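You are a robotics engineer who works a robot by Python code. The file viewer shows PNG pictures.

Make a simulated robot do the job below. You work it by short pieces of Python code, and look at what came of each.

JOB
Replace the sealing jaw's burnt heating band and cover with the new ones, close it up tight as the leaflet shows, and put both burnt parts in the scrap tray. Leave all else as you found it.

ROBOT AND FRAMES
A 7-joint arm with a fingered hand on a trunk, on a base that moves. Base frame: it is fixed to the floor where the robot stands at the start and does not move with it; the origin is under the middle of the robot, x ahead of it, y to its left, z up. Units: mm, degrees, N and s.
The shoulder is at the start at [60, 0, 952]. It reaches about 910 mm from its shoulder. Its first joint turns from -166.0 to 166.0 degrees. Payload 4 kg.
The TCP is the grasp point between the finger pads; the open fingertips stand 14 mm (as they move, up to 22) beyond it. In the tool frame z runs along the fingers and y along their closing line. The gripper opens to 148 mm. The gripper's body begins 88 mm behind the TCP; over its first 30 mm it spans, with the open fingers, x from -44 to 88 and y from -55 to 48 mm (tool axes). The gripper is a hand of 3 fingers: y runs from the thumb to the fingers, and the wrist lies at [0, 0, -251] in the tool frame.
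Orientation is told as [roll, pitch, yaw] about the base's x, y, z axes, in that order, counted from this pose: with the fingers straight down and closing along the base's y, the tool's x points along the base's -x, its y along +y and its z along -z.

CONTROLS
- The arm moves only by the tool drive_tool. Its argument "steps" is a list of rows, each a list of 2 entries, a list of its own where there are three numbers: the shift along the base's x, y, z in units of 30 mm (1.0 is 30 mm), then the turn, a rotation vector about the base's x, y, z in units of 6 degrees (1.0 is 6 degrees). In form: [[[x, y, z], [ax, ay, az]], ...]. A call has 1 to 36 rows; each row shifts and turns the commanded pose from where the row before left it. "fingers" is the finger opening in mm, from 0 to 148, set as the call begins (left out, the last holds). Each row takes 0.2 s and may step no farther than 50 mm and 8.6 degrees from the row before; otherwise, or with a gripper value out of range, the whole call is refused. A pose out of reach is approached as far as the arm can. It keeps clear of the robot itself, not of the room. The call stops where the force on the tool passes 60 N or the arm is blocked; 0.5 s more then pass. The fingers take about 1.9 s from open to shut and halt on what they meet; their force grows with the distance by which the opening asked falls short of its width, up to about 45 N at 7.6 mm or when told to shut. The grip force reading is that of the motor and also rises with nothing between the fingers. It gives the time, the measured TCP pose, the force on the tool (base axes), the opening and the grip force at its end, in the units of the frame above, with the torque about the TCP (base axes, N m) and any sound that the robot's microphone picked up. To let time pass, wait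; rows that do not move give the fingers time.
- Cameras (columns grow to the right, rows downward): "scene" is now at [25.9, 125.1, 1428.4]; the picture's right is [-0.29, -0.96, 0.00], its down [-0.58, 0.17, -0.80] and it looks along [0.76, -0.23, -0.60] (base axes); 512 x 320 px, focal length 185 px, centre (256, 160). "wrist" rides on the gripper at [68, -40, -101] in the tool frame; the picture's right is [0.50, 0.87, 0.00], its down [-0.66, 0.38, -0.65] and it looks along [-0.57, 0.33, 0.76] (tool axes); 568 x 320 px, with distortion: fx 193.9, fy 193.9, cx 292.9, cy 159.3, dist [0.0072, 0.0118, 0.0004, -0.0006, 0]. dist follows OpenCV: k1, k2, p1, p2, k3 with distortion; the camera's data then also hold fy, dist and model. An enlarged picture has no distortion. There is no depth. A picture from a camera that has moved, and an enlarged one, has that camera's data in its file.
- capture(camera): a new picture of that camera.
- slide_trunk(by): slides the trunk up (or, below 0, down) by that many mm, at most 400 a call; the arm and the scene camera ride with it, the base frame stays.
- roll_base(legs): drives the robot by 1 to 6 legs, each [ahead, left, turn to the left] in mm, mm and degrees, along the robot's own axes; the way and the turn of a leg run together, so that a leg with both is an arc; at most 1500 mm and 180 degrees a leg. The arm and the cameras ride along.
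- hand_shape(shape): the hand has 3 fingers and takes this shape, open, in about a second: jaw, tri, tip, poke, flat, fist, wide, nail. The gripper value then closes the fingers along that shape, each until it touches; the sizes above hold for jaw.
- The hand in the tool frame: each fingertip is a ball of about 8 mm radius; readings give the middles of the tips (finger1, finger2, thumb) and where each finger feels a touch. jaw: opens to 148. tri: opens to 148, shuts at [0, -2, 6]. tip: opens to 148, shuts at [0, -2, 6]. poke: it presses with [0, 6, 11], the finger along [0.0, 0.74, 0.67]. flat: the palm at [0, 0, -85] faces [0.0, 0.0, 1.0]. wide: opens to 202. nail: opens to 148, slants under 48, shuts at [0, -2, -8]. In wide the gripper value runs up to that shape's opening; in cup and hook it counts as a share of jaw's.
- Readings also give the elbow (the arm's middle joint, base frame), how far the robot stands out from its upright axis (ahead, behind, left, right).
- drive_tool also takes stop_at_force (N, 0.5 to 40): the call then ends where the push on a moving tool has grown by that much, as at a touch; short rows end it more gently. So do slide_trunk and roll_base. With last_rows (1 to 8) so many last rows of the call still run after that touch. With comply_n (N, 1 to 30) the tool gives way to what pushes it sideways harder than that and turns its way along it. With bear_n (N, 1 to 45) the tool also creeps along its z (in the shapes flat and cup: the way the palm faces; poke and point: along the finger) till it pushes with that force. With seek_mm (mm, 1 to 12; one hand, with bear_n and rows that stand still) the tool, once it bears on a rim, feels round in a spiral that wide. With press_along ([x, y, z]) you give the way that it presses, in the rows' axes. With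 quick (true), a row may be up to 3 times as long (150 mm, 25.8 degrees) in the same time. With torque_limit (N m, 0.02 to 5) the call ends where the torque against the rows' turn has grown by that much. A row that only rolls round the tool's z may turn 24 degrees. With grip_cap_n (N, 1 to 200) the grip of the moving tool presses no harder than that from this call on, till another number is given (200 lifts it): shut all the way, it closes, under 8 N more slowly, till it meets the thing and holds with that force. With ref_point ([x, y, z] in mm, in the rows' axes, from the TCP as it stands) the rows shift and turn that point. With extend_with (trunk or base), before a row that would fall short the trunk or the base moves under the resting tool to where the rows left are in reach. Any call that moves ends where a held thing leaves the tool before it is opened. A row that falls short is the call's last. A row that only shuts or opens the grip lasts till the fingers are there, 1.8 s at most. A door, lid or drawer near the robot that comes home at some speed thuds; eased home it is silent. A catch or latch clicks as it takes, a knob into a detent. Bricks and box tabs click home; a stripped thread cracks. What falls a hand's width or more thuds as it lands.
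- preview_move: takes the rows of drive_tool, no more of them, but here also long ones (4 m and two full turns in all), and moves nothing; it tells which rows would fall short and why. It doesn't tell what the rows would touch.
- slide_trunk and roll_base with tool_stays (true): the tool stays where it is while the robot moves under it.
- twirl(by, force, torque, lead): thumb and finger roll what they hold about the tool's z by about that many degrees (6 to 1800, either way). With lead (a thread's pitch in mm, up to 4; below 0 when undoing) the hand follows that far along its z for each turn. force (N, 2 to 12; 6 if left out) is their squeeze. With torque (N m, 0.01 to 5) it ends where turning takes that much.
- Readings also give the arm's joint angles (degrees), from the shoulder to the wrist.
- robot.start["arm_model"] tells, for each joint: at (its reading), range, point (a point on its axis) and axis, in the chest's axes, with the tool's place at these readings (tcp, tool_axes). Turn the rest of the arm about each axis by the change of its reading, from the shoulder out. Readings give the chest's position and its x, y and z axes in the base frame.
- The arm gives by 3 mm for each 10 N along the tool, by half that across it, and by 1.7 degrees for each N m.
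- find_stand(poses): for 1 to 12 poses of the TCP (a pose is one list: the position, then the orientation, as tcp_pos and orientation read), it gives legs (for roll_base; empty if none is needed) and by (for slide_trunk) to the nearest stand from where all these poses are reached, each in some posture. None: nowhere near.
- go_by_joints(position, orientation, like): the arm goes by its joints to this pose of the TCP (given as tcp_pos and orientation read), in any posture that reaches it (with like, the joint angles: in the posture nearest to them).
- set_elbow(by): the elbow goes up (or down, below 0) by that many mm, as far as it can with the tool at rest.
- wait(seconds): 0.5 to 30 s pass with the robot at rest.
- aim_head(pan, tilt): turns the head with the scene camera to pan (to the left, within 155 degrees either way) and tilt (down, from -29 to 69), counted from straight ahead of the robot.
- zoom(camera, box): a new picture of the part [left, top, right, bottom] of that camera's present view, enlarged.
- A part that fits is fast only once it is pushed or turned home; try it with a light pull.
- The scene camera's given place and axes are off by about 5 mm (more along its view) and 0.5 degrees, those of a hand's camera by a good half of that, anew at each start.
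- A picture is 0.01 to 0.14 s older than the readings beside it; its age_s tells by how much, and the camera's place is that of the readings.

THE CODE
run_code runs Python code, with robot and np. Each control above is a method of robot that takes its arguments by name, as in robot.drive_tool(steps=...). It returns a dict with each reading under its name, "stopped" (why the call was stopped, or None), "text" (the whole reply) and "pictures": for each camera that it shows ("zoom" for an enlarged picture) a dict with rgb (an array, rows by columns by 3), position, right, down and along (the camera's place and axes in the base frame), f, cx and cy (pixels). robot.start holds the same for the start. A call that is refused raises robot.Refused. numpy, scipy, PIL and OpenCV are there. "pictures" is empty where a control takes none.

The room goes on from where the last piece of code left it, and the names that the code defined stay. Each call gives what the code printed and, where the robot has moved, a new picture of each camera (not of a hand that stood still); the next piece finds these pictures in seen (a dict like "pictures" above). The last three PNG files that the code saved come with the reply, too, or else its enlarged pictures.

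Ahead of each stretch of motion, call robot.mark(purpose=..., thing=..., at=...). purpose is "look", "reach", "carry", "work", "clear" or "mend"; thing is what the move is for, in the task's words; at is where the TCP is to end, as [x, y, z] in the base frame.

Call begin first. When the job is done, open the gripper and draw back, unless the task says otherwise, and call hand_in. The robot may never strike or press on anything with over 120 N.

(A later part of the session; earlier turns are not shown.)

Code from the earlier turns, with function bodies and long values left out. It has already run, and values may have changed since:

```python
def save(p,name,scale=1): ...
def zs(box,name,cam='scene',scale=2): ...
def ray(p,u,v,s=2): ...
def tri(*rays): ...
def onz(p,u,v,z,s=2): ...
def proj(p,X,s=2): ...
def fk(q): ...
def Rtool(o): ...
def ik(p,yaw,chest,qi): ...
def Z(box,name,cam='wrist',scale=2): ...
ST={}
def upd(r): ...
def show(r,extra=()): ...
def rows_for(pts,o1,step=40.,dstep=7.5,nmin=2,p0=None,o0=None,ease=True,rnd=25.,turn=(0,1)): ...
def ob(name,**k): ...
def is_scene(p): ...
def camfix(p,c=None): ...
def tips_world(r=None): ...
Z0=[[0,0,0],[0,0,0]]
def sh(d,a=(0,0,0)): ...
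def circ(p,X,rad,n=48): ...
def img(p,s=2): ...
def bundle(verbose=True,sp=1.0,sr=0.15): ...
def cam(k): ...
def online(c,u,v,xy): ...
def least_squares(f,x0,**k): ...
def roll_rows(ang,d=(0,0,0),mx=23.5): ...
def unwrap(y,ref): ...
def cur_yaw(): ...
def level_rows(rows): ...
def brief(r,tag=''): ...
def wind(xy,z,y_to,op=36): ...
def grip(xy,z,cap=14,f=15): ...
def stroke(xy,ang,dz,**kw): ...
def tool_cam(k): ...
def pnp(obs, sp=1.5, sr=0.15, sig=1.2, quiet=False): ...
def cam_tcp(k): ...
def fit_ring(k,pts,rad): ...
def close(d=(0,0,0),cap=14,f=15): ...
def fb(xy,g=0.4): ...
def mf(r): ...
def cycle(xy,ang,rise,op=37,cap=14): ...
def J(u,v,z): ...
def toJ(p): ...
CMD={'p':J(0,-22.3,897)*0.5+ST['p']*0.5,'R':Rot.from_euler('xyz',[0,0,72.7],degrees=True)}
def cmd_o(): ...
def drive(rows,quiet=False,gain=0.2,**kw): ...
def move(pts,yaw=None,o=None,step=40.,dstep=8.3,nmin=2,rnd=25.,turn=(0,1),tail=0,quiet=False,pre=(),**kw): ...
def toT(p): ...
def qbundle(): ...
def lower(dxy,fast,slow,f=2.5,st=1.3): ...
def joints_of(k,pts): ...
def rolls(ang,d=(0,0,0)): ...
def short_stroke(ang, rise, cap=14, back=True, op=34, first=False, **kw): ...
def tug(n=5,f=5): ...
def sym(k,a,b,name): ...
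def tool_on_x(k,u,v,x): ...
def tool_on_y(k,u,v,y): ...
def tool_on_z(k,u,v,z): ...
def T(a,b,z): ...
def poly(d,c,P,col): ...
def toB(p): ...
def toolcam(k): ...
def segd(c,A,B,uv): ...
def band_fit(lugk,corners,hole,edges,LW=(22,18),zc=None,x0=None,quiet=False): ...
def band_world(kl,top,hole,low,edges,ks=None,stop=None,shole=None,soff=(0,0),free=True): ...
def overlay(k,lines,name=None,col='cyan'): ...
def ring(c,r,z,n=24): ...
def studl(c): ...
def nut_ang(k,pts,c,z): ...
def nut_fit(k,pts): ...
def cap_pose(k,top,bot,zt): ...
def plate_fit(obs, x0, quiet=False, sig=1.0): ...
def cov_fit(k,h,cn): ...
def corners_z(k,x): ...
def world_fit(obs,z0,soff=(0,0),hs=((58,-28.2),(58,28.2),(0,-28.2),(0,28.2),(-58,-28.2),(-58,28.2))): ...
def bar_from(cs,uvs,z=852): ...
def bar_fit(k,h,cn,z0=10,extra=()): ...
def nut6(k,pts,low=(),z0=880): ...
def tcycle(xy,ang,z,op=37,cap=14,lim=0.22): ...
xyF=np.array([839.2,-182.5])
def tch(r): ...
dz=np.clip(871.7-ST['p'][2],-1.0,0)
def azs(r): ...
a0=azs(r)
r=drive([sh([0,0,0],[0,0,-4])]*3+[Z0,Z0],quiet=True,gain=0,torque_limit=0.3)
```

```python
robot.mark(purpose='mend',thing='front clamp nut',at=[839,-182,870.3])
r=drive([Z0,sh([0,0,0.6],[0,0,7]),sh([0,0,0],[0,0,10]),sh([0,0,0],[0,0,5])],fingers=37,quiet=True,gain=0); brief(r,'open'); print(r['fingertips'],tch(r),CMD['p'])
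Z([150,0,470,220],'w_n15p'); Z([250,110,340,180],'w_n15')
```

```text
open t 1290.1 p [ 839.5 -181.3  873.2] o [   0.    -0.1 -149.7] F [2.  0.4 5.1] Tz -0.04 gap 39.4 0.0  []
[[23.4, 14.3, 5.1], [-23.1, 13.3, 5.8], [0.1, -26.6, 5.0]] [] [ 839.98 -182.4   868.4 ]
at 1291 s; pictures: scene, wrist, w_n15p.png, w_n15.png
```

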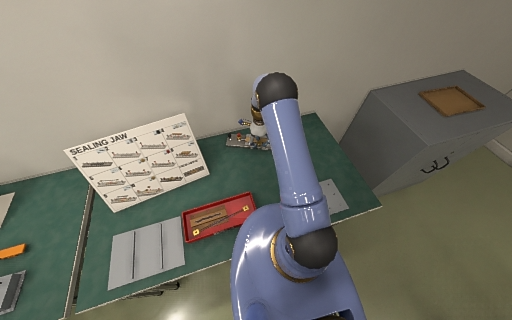

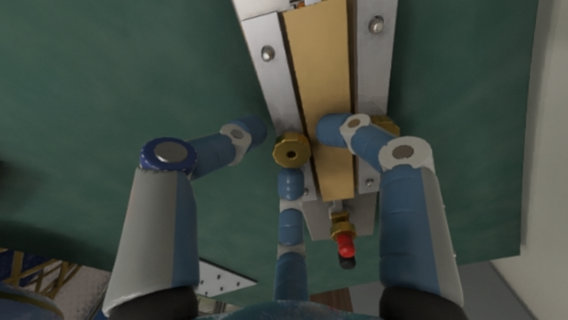

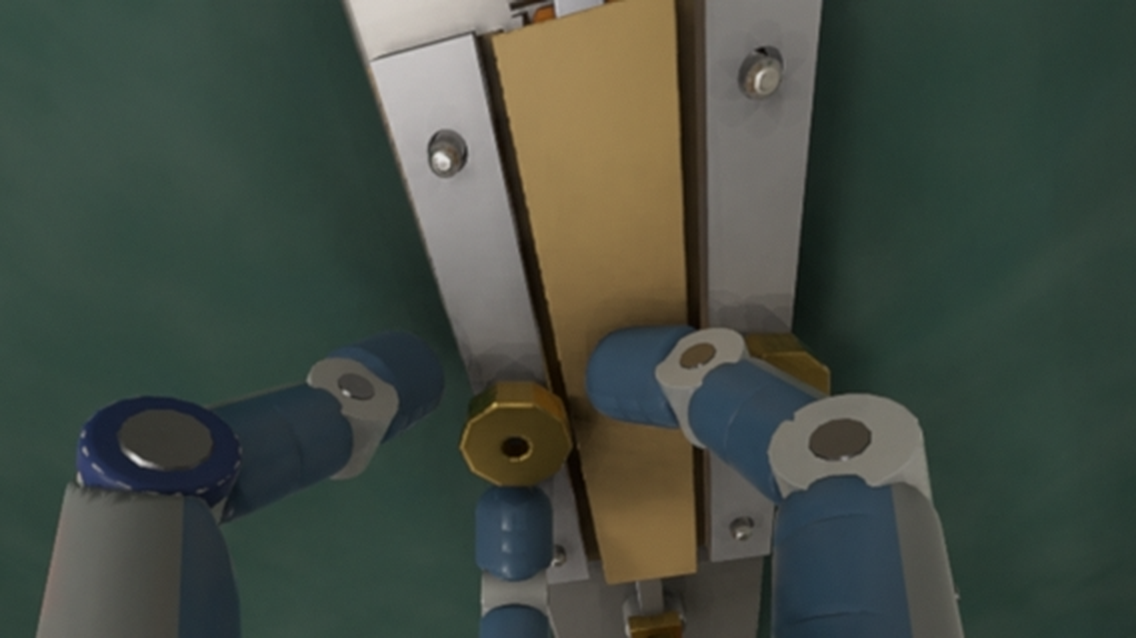

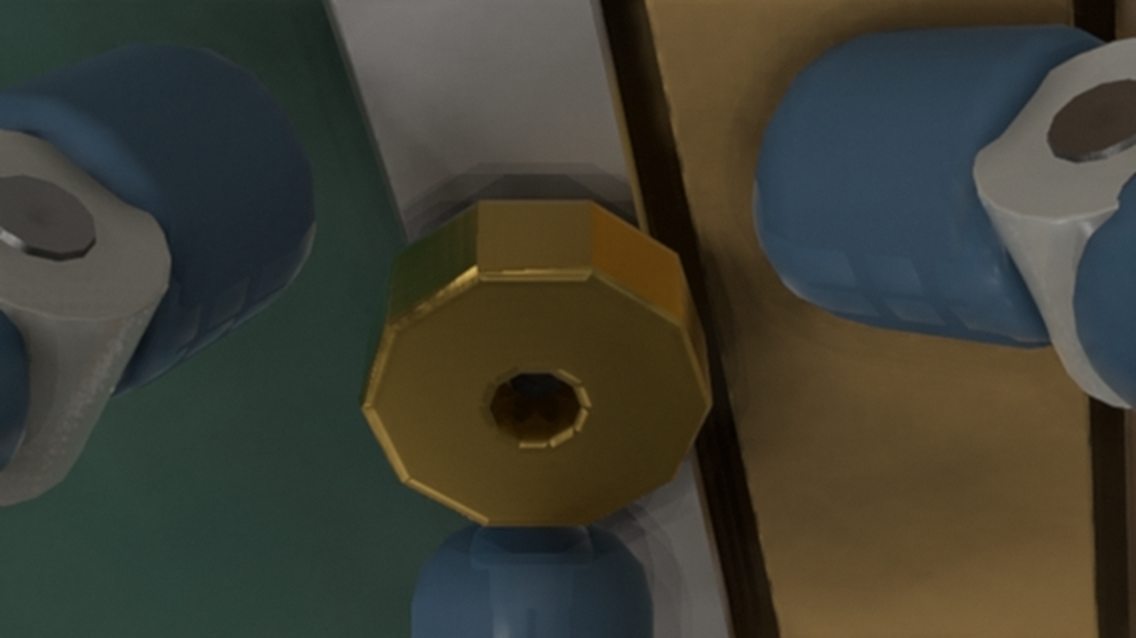

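```python
r=drive([Z0,sh([-0.3,0,-0.7]),sh([0,0,-0.7]),Z0],fingers=32,quiet=True,gain=0); brief(r,'narrow'); print(r['fingertips'],tch(r),CMD['p'])
if mf(r)[2]<9:
    r=drive([Z0]*5,fingers=10,grip_cap_n=26,quiet=True,gain=0); brief(r,'grip'); print(r['fingertips'],tch(r),CMD['p'])
Z([250,110,340,180],'w_n16')
```

```text
narrow t 1296.2 p [ 839.2 -181.1  873. ] o [  -0.1   -0.2 -149.8] F [ 1.7 -0.4  4.2] Tz -0.01 gap 33.1 0.0  []
[[20.9, 11.2, 4.8], [-20.8, 12.1, 5.4], [-0.5, -23.9, 6.1]] ['touch: [[19.5, 12.7, 13.4], -, -]'] [ 839.68 -182.4   867.  ]
grip t 1298.0 p [ 838.8 -182.1  870.5] o [  -0.1   -0.5 -150. ] F [ 1.03 -1.61  4.1 ] Tz -0.04 gap 18.2 26.0  []
[[11.5, 7.7, 3.9], [-10.7, 8.7, 4.1], [-0.3, -12.8, 4.2]] ['touch: [[9.9, 8.4, 3.6], [-10.5, 8.1, 4.2], [-0.3, -11.9, 4.1]]'] [ 839.68 -182.4   867.  ]
at 1298 s; pictures: scene, wrist, w_n16.png
```

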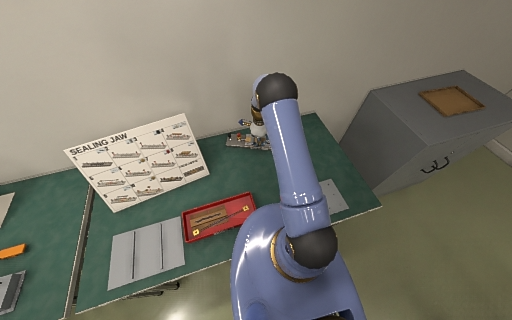

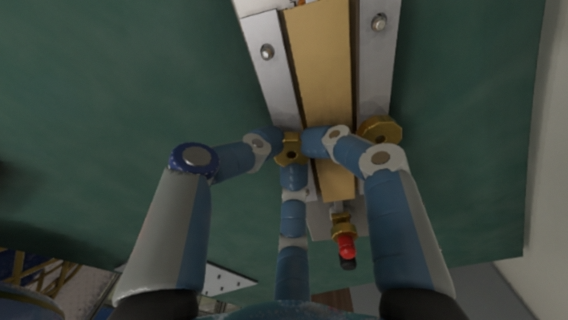

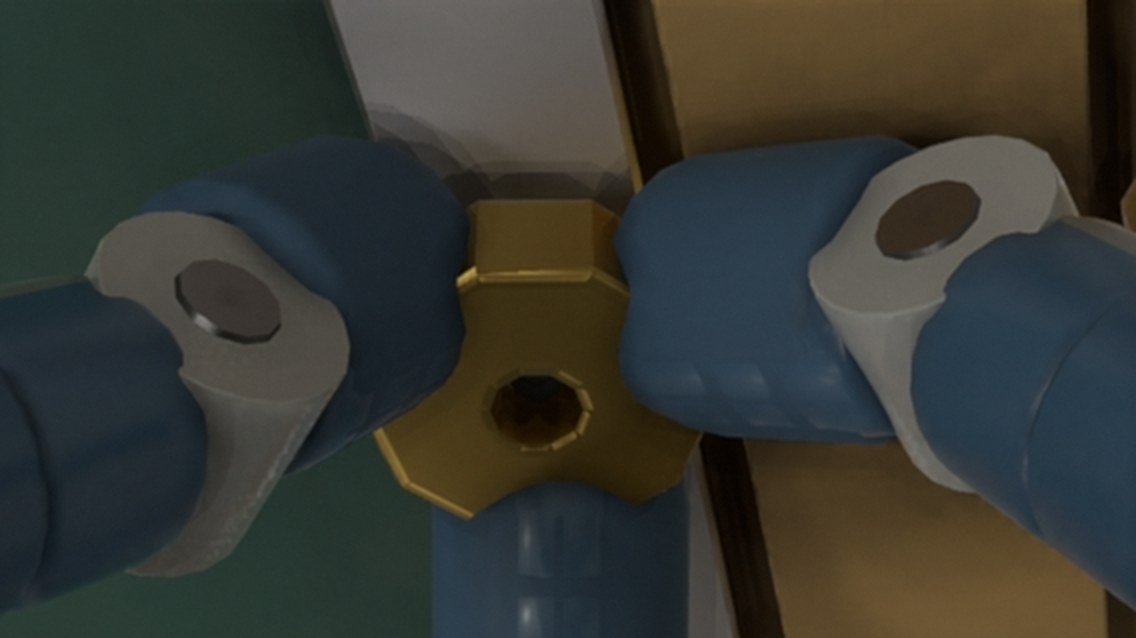

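```python
robot.mark(purpose='work',thing='front clamp nut',at=[839,-182,871])
def nutT(r,axis):
    F=mf(r); d=(np.array(r['tcp_pos'][:2])-axis)/1000
    return r['wrist_torque'][2]+d[0]*F[1]-d[1]*F[0]
def tstep(axis,ang=-4,ff=1.2,n=1):
    ph=np.radians(ST['o'][2]-90+ang*n/2); dv=np.array([np.sin(ph),-np.cos(ph),0])
    r=drive([sh(dv*ff,[0,0,ang])]*n+[Z0,Z0],quiet=True,gain=0,torque_limit=0.4)
    brief(r,'step'); print('   T nut %.2f'%nutT(r,axis),azs(r),r['fingertips']); return r
axF=np.array([839.0,-181.9])
r=tstep(axF,n=2)
Z([250,110,340,180],'w_n17')
```

```text
step t 1298.8 p [ 838.7 -182.3  870.4] o [   0.2   -0.4 -157.6] F [-5.63 -4.78  3.34] Tz 0.1 gap 18.2 25.9  []
   T nut 0.10 [ 28. 134. -91.] [[11.9, 6.4, 3.8], [-9.0, 9.4, 4.6], [-0.3, -12.8, 4.2]]
at 1299 s; pictures: scene, wrist, w_n17.png
```

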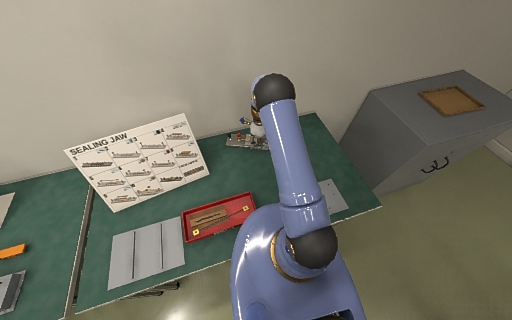

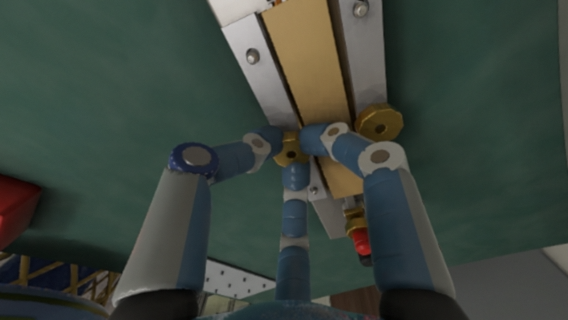

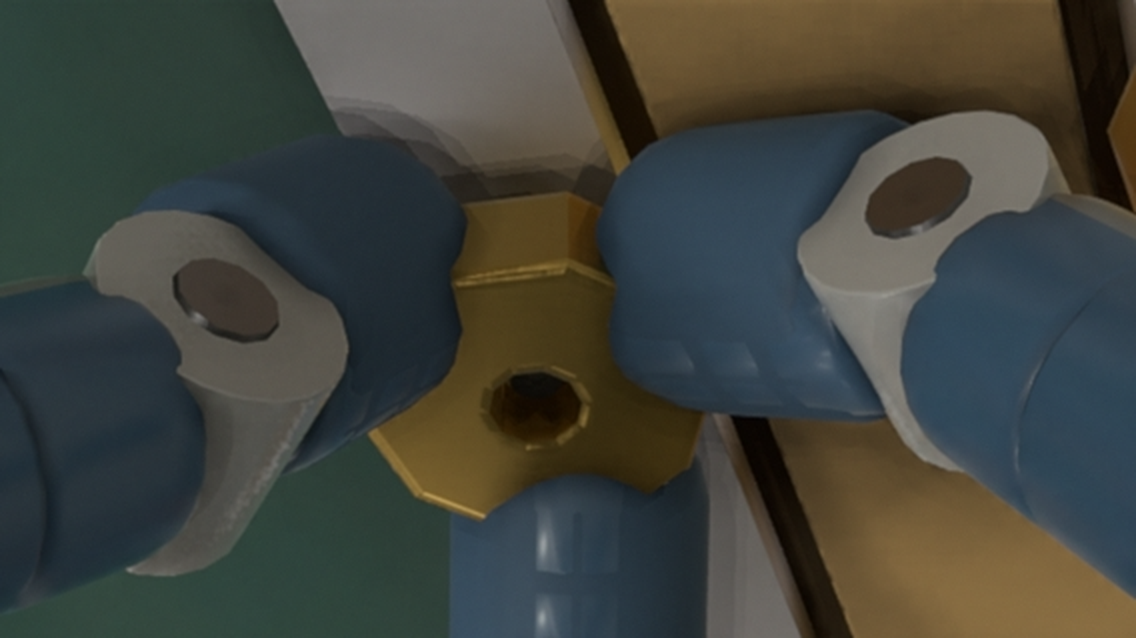

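```python
Tp=0.1
for i in range(5):
    F=mf(ST['r']); ph=np.radians(ST['o'][2]-90); dv=np.array([np.sin(ph),-np.cos(ph)])
    lag=(axF-ST['p'][:2])@dv
    r=tstep(axF,ang=-4,ff=float(np.clip(0.5+0.4*lag,0,1.3)),n=1 if Tp>0.25 else 2)
    T=nutT(r,axF); f=np.array(r['fingertips']); Z([250,110,340,180],'w_n18_%d'%i)
    if T>=0.42 or np.linalg.norm(mf(r)[:2])>16 or f[:,2].min()<1.5 or T<Tp-0.03 or r['stopped'] or np.linalg.norm(ST['p'][:2]-axF)>3.5: break
    Tp=max(T,Tp)
```

```text
step t 1299.9 p [ 839.1 -182.2  870.4] o [   0.1   -0.9 -165.5] F [-7.91 -4.56  2.86] Tz 0.21 gap 17.8 26.3  []
   T nut 0.21 [ 25. 131. -91.] [[11.8, 5.6, 3.9], [-8.7, 10.0, 4.2], [-0.3, -12.8, 4.2]]
step t 1300.8 p [ 839.7 -183.3  870.6] o [   0.1   -0.7 -173.3] F [-8.41 -6.04  3.94] Tz 0.29 gap 17.2 25.8  []
   T nut 0.27 [ 25. 131. -91.] [[11.8, 5.6, 3.9], [-8.7, 10.0, 4.2], [-0.3, -13.1, 4.1]]
step t 1301.5 p [ 839.8 -183.5  870.6] o [   0.    -1.  -177.3] F [-8.31 -6.46  3.05] Tz 0.32 gap 17.3 25.7  []
   T nut 0.30 [ 34. 137. -91.] [[10.4, 6.9, 4.2], [-10.6, 9.8, 3.8], [-0.3, -13.1, 4.1]]
step t 1302.2 p [ 840.2 -183.4  870.5] o [  0.   -0.6 178.6] F [-8.65 -6.87  3.78] Tz 0.36 gap 17.2 26.1  []
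   T nut 0.34 [ 39. 139. -91.] [[10.4, 8.5, 3.6], [-10.1, 8.8, 5.2], [-0.3, -13.1, 4.1]]
step t 1302.9 p [ 840.  -183.5  870.5] o [ -0.1  -0.6 174.9] F [-9.25 -5.91  4.18] Tz 0.39 gap 16.7 26.1  []
   T nut 0.37 [ 38. 139. -91.] [[9.7, 7.5, 3.8], [-10.1, 8.8, 5.2], [-0.3, -13.1, 4.1]]
at 1303 s; pictures: scene, wrist, w_n18_2.png, w_n18_3.png, w_n18_4.png
```

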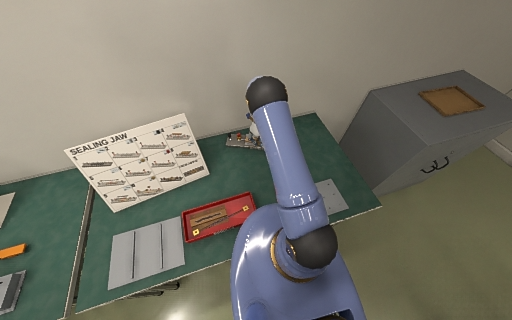

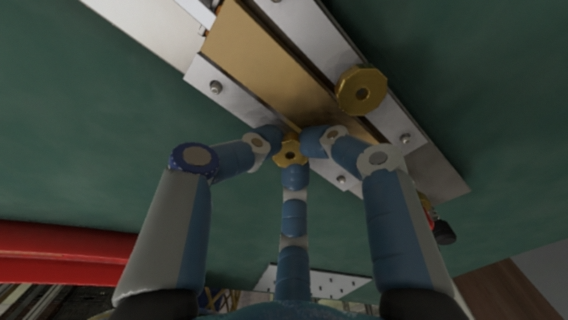

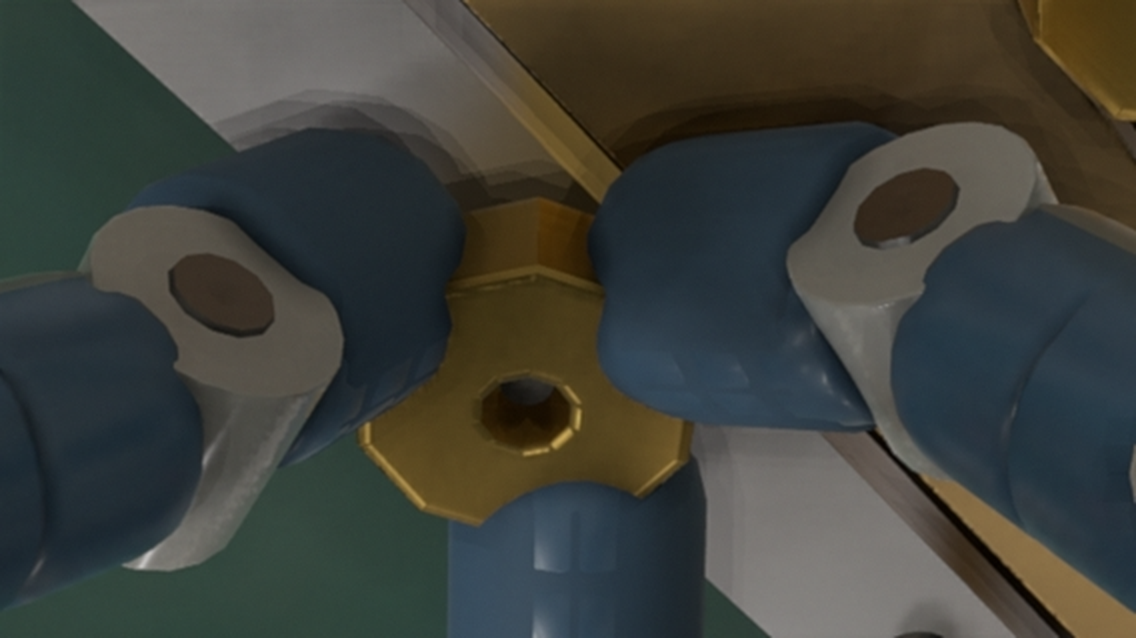

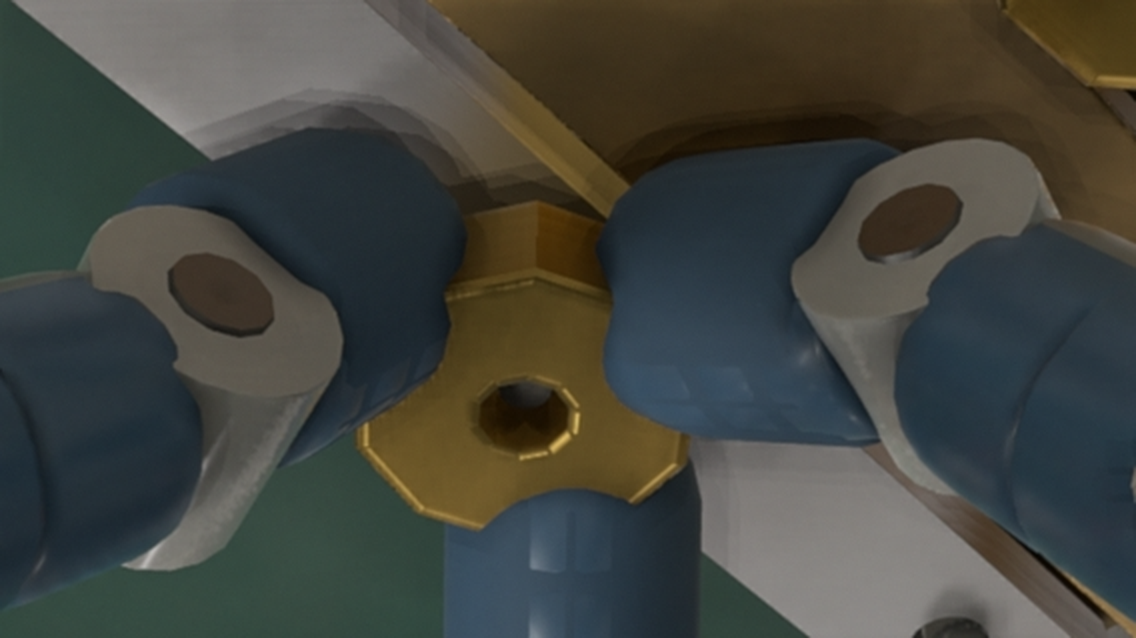

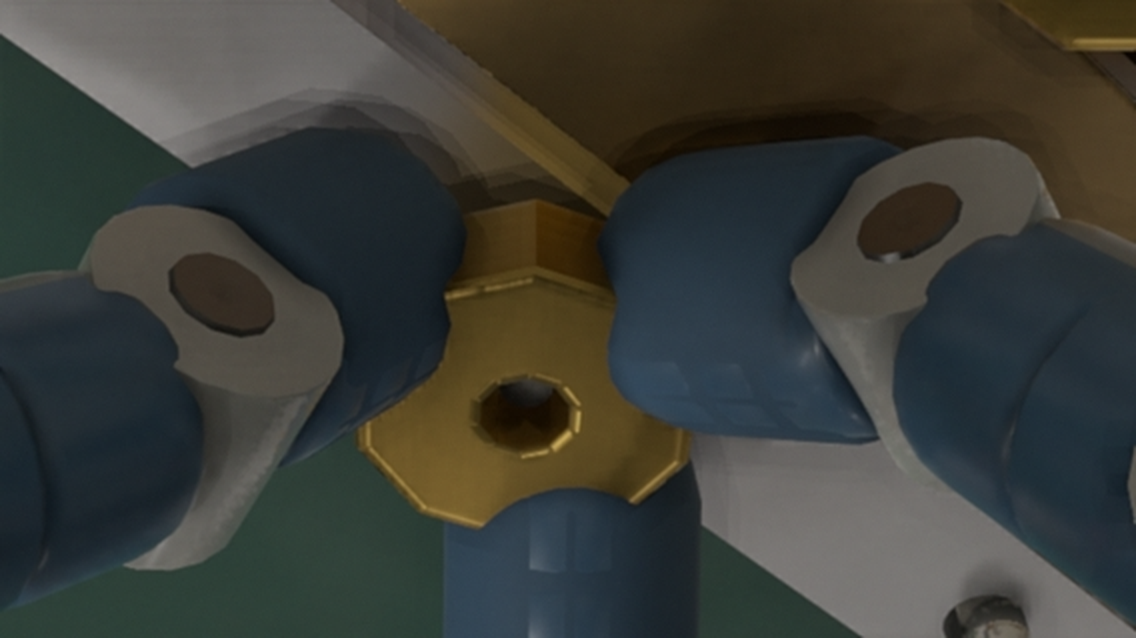

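```python
def tighten(axis,goal,n,tag,Tp=0.0):
    for i in range(n):
        ph=np.radians(ST['o'][2]-90); dv=np.array([np.sin(ph),-np.cos(ph)])
        lag=(axis-ST['p'][:2])@dv
        k=int(np.clip((goal-Tp)/0.06,1,2))
        r=tstep(axis,ang=-4,ff=float(np.clip(0.5+0.4*lag,0,1.3)),n=k)
        T=nutT(r,axis); f=np.array(r['fingertips']); Z([250,110,340,180],tag+'_%d'%i)
        if T>=goal or np.linalg.norm(mf(r)[:2])>17 or f[:,2].min()<1.5 or T<Tp-0.04 or r['stopped'] or np.linalg.norm(ST['p'][:2]-axis)>3.5: break
        Tp=max(T,Tp)
    return r
r=tighten(axF,0.48,4,'w_n19',0.37)
```

```text
step t 1303.6 p [ 839.8 -183.5  870.5] o [  0.2  -0.8 170.9] F [-9.24 -5.74  3.06] Tz 0.41 gap 16.7 26.1  []
   T nut 0.39 [ 38. 139. -91.] [[9.7, 7.5, 3.8], [-10.1, 8.8, 5.2], [-0.3, -13.1, 4.1]]
step t 1304.3 p [ 839.8 -183.5  870.5] o [  0.2  -0.5 166.7] F [-10.81  -6.01   4.62] Tz 0.45 gap 16.7 26.1  []
   T nut 0.43 [ 38. 139. -91.] [[9.7, 7.5, 3.8], [-10.1, 8.8, 5.2], [-0.3, -13.1, 4.1]]
step t 1305.0 p [ 839.7 -183.4  870.5] o [  0.   -0.6 162.9] F [-11.28  -6.05   4.48] Tz 0.44 gap 16.7 25.7  []
   T nut 0.42 [ 35. 134. -91.] [[11.2, 7.9, 3.8], [-9.8, 10.3, 4.5], [-0.3, -13.1, 4.1]]
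step t 1305.7 p [ 839.5 -183.2  870.7] o [  0.2  -0.3 159. ] F [-11.26  -7.19   2.73] Tz 0.47 gap 16.6 26.4  []
   T nut 0.45 [ 37. 131. -91.] [[10.3, 7.7, 4.0], [-9.2, 10.6, 4.9], [-0.3, -13.1, 4.1]]
at 1306 s; pictures: scene, wrist, w_n19_1.png, w_n19_2.png, w_n19_3.png
```

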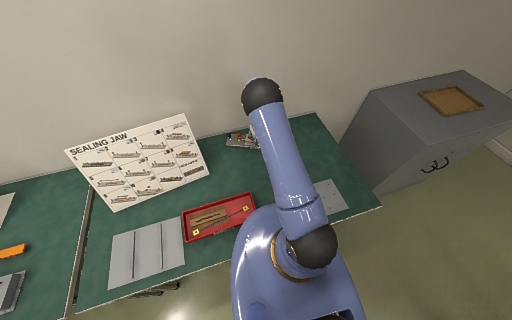

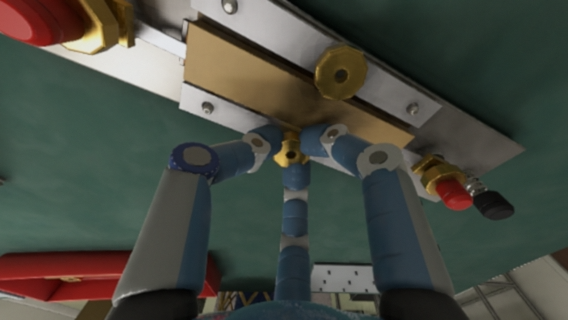

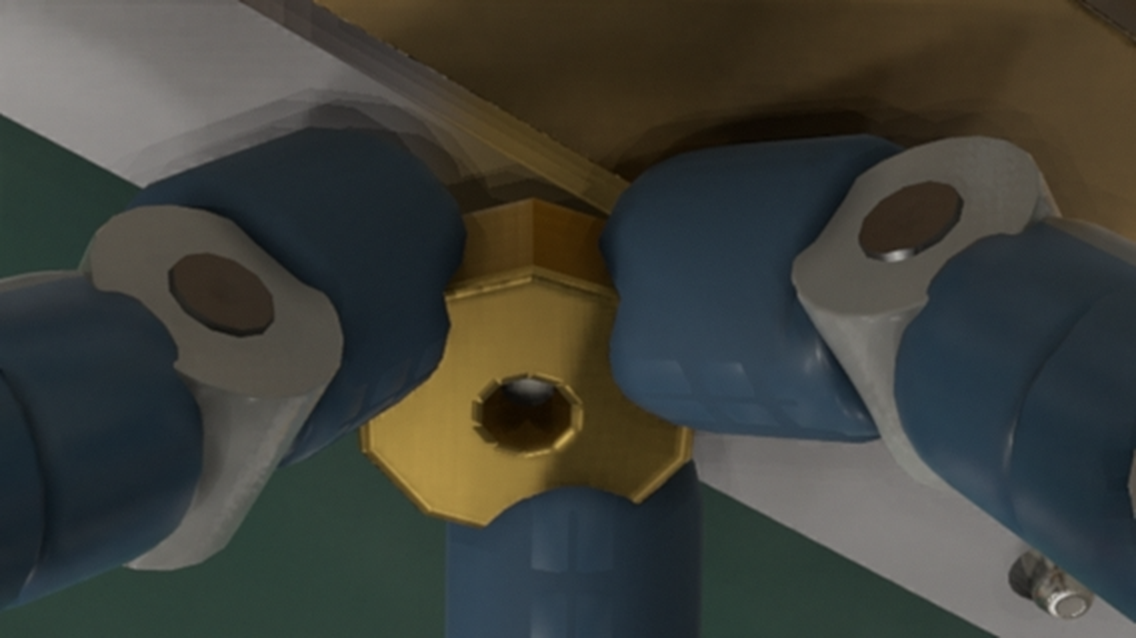

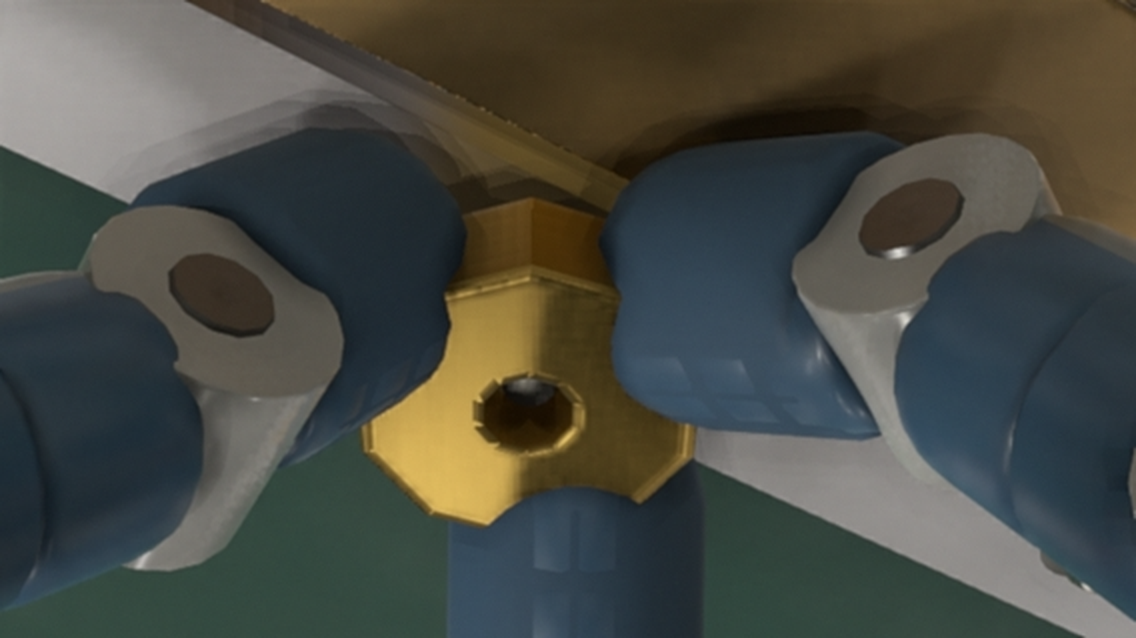

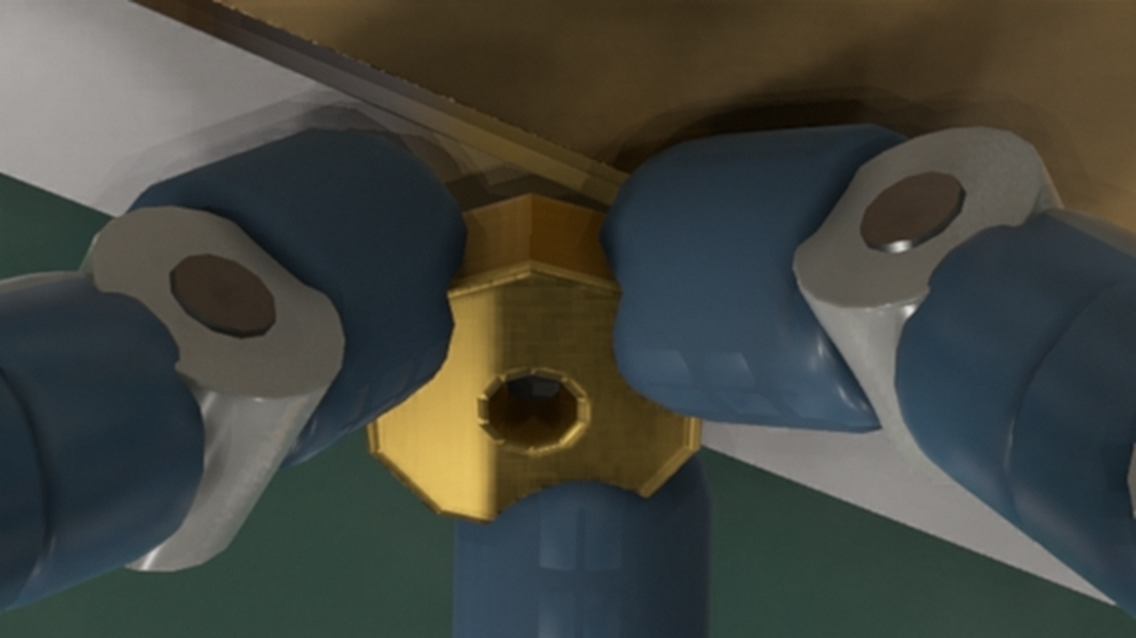

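```python
r=tstep(axF,ang=-3.5,ff=0.35,n=2)
Z([250,110,340,180],'w_n20')
F=mf(r); u=np.r_[F[:2]/2.4,0]
robot.mark(purpose='clear',thing='front clamp nut',at=[839,-182,890])
r=drive([sh(u*0.6+[0,0,0.8],[0,0,2]),sh(u*0.4+[0,0,1.2],[0,0,1]),sh([0,0,4]),sh([0,0,8],[0,0,6]),sh([0,0,6],[0,0,8])],fingers=32,quiet=True,gain=0); brief(r,'free'); print(CMD['p'],cmd_o())
Z([150,0,470,220],'w_n21p')
```

```text
step t 1306.7 p [ 839.9 -182.8  871.6] o [  0.4  -0.8 151.4] F [-8.37 -6.55  4.24] Tz 0.37 gap 16.7 26.0  []
   T nut 0.36 [ 44. 140. -92.] [[9.0, 8.6, 3.8], [-10.4, 8.7, 5.2], [-0.4, -13.7, 4.2]]
free t 1308.2 p [ 840.5 -184.3  889. ] o [  0.   -0.2 168. ] F [-0.5  0.1  0.3] Tz 0.02 gap 31.4 0.2  []
[ 841.95 -183.79  887.  ] [   0.08   -0.01 -191.7 ]
at 1308 s; pictures: scene, wrist, w_n20.png, w_n21p.png
```

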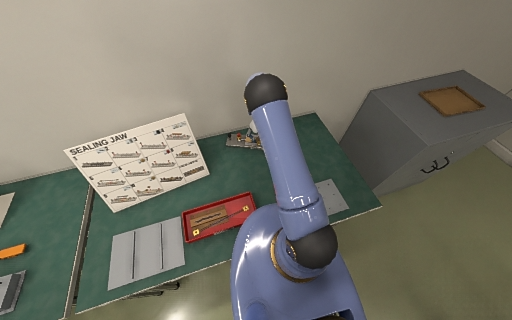

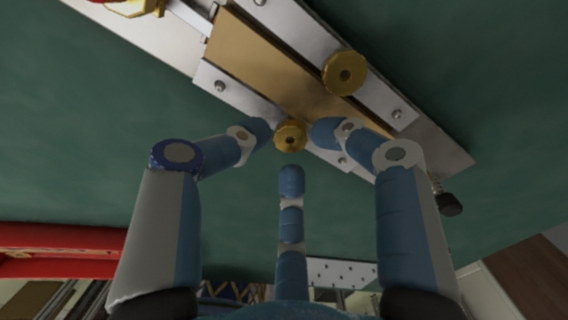

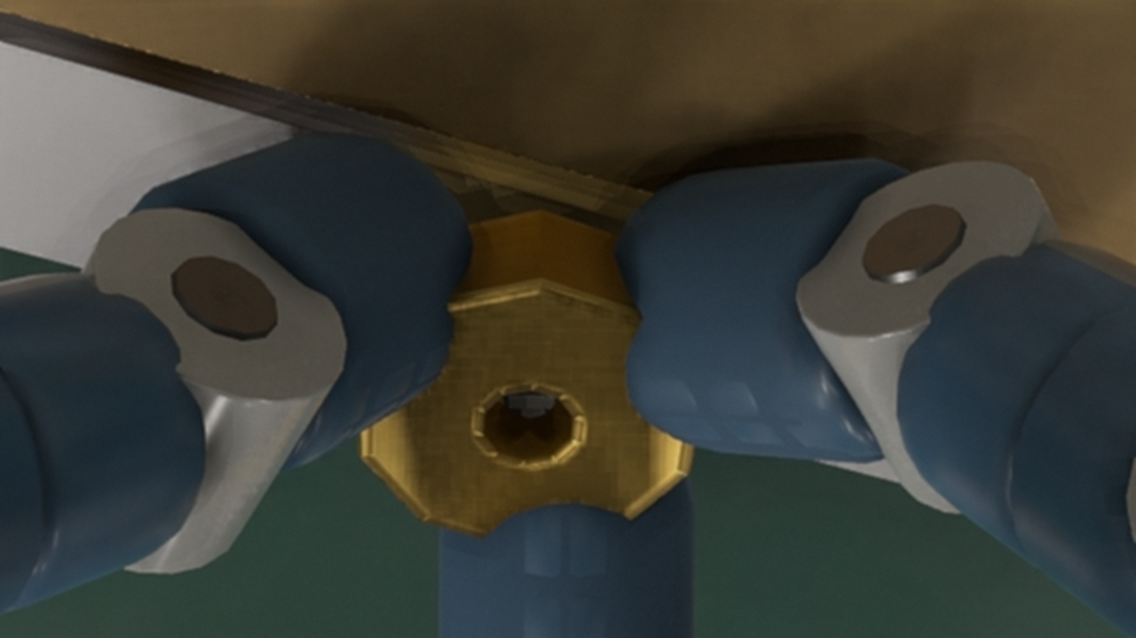

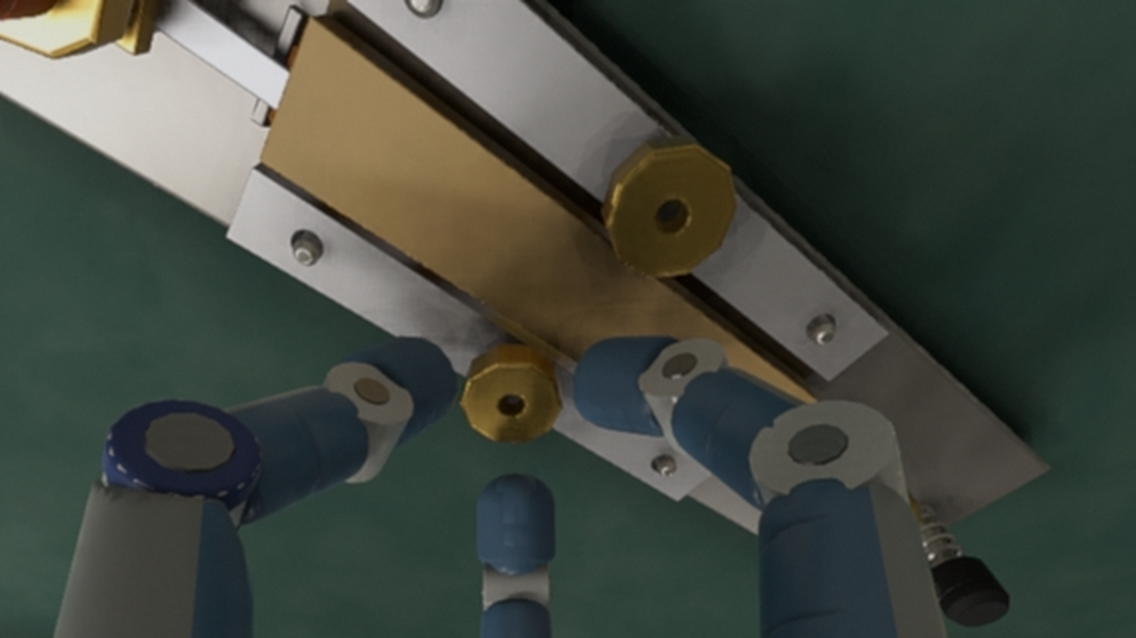

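```python
robot.mark(purpose='reach',thing='back clamp nut',at=[891.5,-199.7,871.5])
CMD['p']=CMD['p']+0.7*(ST['p']-CMD['p'])
tgt=np.array([891.5,-199.7,885.5]); d=tgt-CMD['p']
w=np.array([0,0.02,0.08,0.15,0.2,0.2,0.17,0.11,0.05,0.02,0]); wz=np.array([1.5,1.5,0,0,0,0,0,0,0,0,0.]); wz[8:]=(d[2]-3)*np.array([0.4,0.4,0.2])
wa=np.r_[0.6,np.ones(9),0.4]; wa=wa/wa.sum()*(30+191.7)
rows=[sh([d[0]*a,d[1]*a,b],[0,0,c_]) for a,b,c_ in zip(w,wz,wa)]+[Z0]
r=drive(rows,quiet=True,gain=0.3,fingers=33); brief(r,'over'); print(CMD['p'],cmd_o())
Z([150,0,470,220],'w_o1p'); Z([250,110,340,180],'w_o1'); Z([225,120,300,166],'s_o1','scene')
```

```text
Traceback (most recent call last):
  File "code258", line 7, in <module>
    r=drive(rows,quiet=True,gain=0.3,fingers=33); brief(r,'over'); print(CMD['p'],cmd_o())
  File "code56", line 6, in drive
    r=upd(robot.drive_tool(steps=rows,**kw))
          ~~~~~~~~~~~~~~~~^^^^^^^^^^^^^^^^^
Refused: row 3 steps farther than a row can; nothing moved
at 1308 s; pictures: scene, wrist
```

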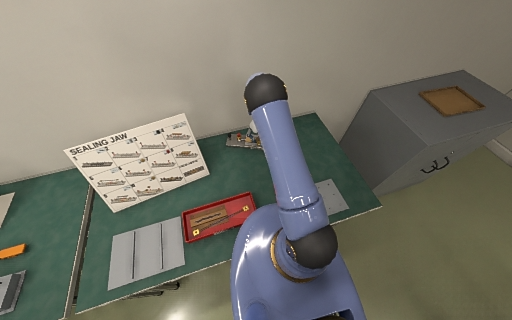

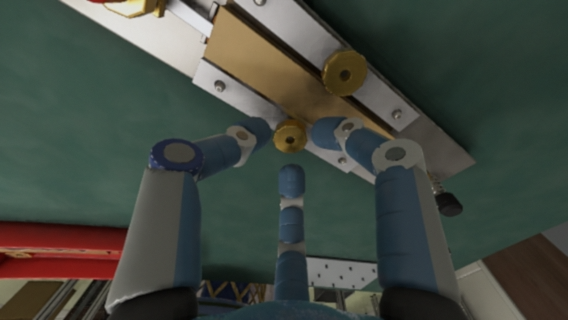

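```python
r=drive(rows,quiet=True,gain=0.3,fingers=33,quick=True); brief(r,'over'); print(CMD['p'],cmd_o())
Z([150,0,470,220],'w_o1p'); Z([250,110,340,180],'w_o1'); Z([225,120,300,166],'s_o1','scene')
```

```text
over t 1310.8 p [ 891.4 -198.3  887.7] o [-0.2 -0.6 30.1] F [ 0.2  0.2 -0.7] Tz 0.03 gap 33.1 0.1  []
[ 891.47 -199.28  886.16] [-0.   -0.19 30.03]
at 1311 s; pictures: scene, wrist, w_o1p.png, w_o1.png, s_o1.png
```

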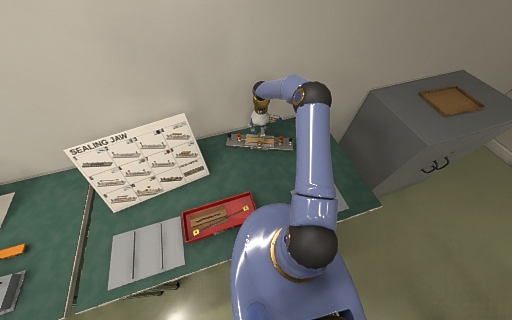

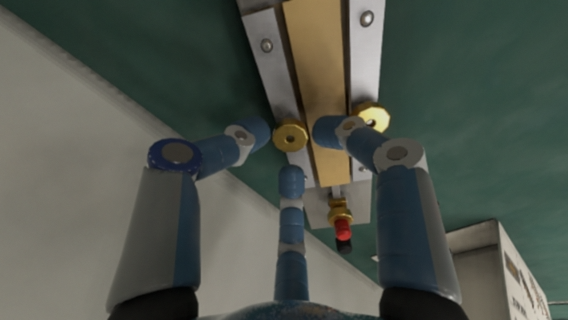

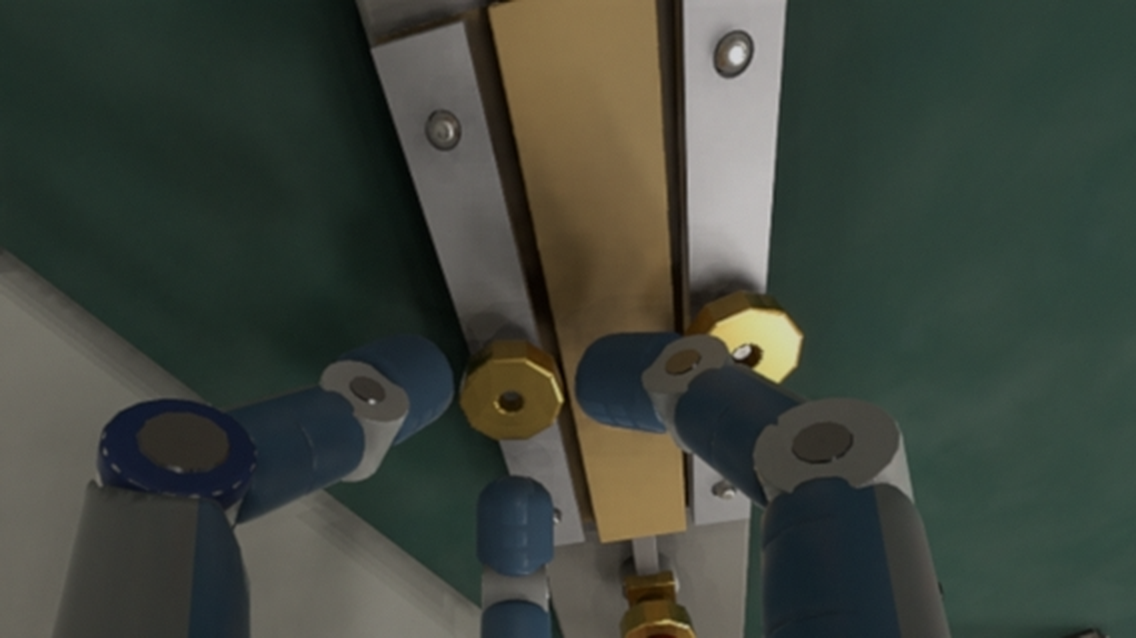

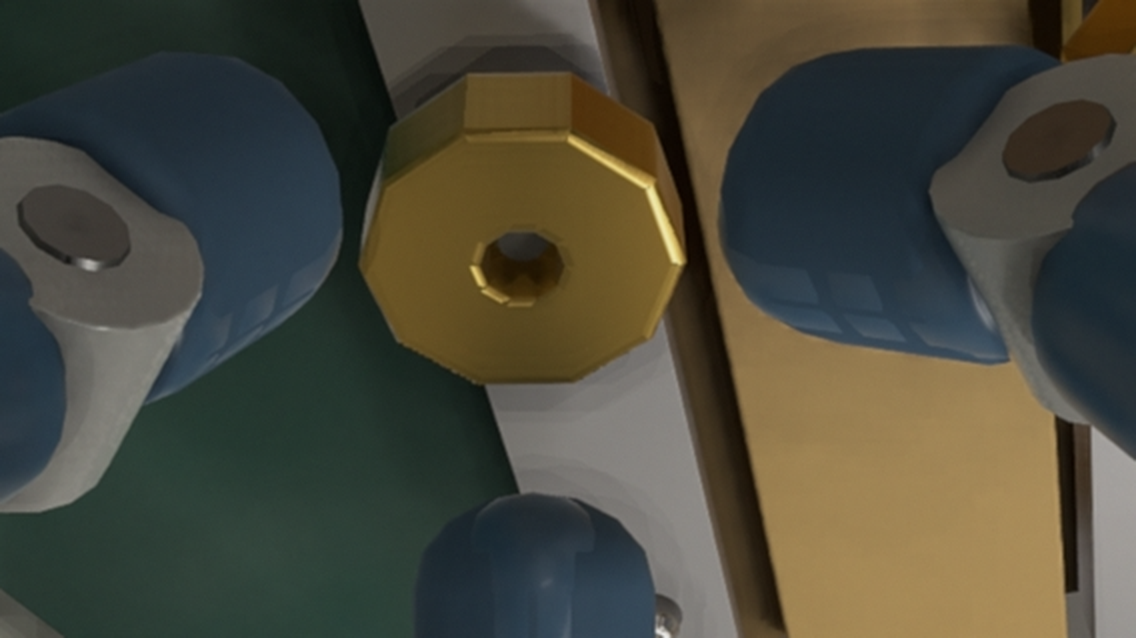

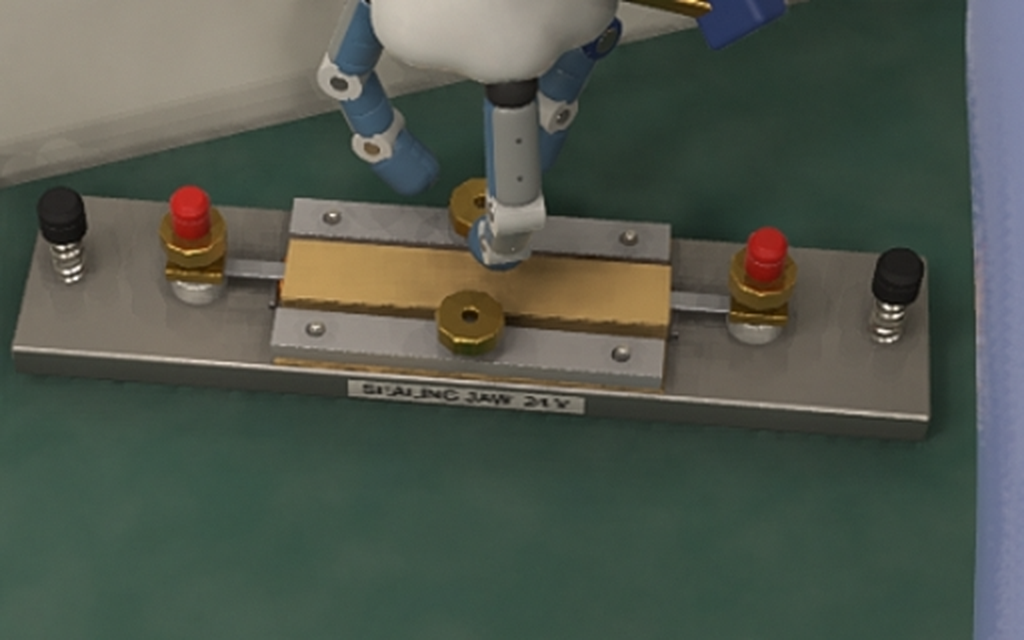

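```python
obs=[('w_o1p',(441,133),'pinBR'),('w_o1p',(737,57),'pinFR'),('w_o1p',(727,494),'pinFL'),('w_o1',(522,267),'nutB')]
pnp(obs); t,e=cam_tcp('w_o1'); n=onz(cam('w_o1'),522,267,870.8); print(t,e,n,n-t)
print('ref front grip: nut rel. TCP', onz(cam('w_n16'),539,412,cam_tcp('w_n16')[0][2]-1.0)-cam_tcp('w_n16')[0])
```

```text
pose fix [-1.41  1.27  1.33] [0.08 0.01 0.09] res [ 2.03  0.84 -0.79 -1.52  0.3   0.1  -0.45  0.36]
[ 890.45 -197.89  888.54] [-0.08 -0.47 30.21] [ 891.45 -199.07  870.8 ] [  0.99  -1.18 -17.74]
ref front grip: nut rel. TCP [-0.17 -0.37 -1.  ]
at 1311 s; pictures: none, as the robot has not moved
```

```python
r=drive([sh([1.0,-1.0,-5.5],[0,0.3,0]),sh([0,0,-5.5]),sh([0,0,-3.2]),sh([0,0,-1.8]),sh([0,0,-0.9]),Z0],quiet=True,gain=0,fingers=33); brief(r,'down'); print(r['fingertips'],tch(r),CMD['p'])
Z([250,110,340,180],'w_o2')
```

```text
down t 1312.1 p [ 892.1 -199.8  872.8] o [ 0.2  0.  30. ] F [-0.5  0.   7. ] Tz -0.01 gap 33.5 0.0  []
[[21.4, 12.7, 5.6], [-21.5, 11.9, 6.1], [0.1, -25.3, 5.6]] [] [ 892.47 -200.28  869.26]
at 1312 s; pictures: scene, wrist, w_o2.png
```

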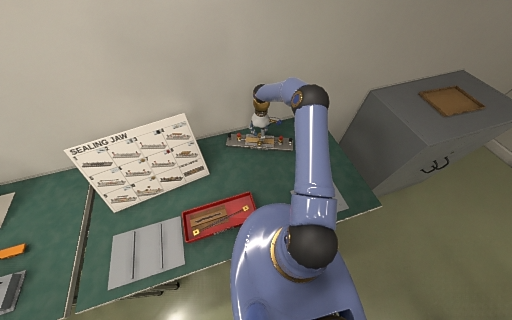

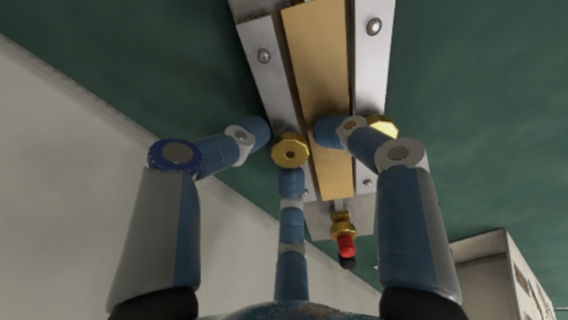

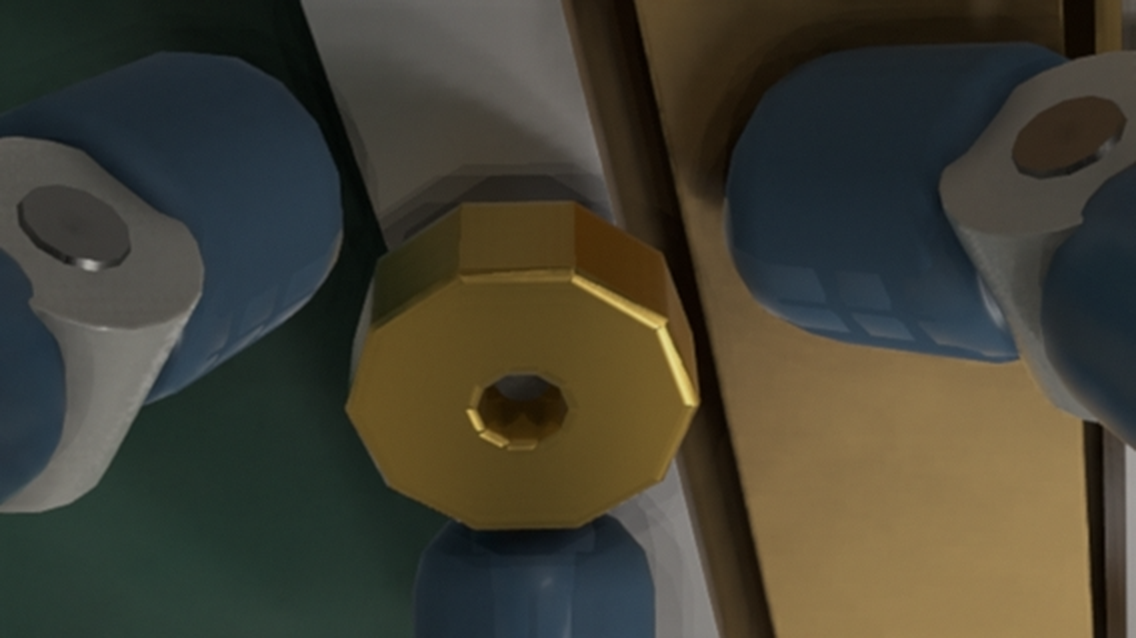

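```python
r=drive([sh([0.8,-0.5,0.8]),Z0,Z0,Z0,Z0],fingers=10,grip_cap_n=26,quiet=True,gain=0); brief(r,'grip'); print(r['fingertips'],tch(r),CMD['p'])
Z([250,110,340,180],'w_o3')
```

```text
grip t 1317.6 p [ 891.6 -201.4  870.6] o [ 0.2 -0.1 29.9] F [-1.5  -1.48  4.8 ] Tz -0.07 gap 16.6 25.8  []
[[12.4, 4.4, 3.9], [-12.2, 8.3, 5.1], [0.0, -12.0, 3.9]] ['touch: [[11.3, 4.1, 3.5], [-11.2, 8.4, 4.8], [-0.2, -10.4, 4.3]]'] [ 893.27 -200.78  870.06]
at 1318 s; pictures: scene, wrist, w_o3.png
```

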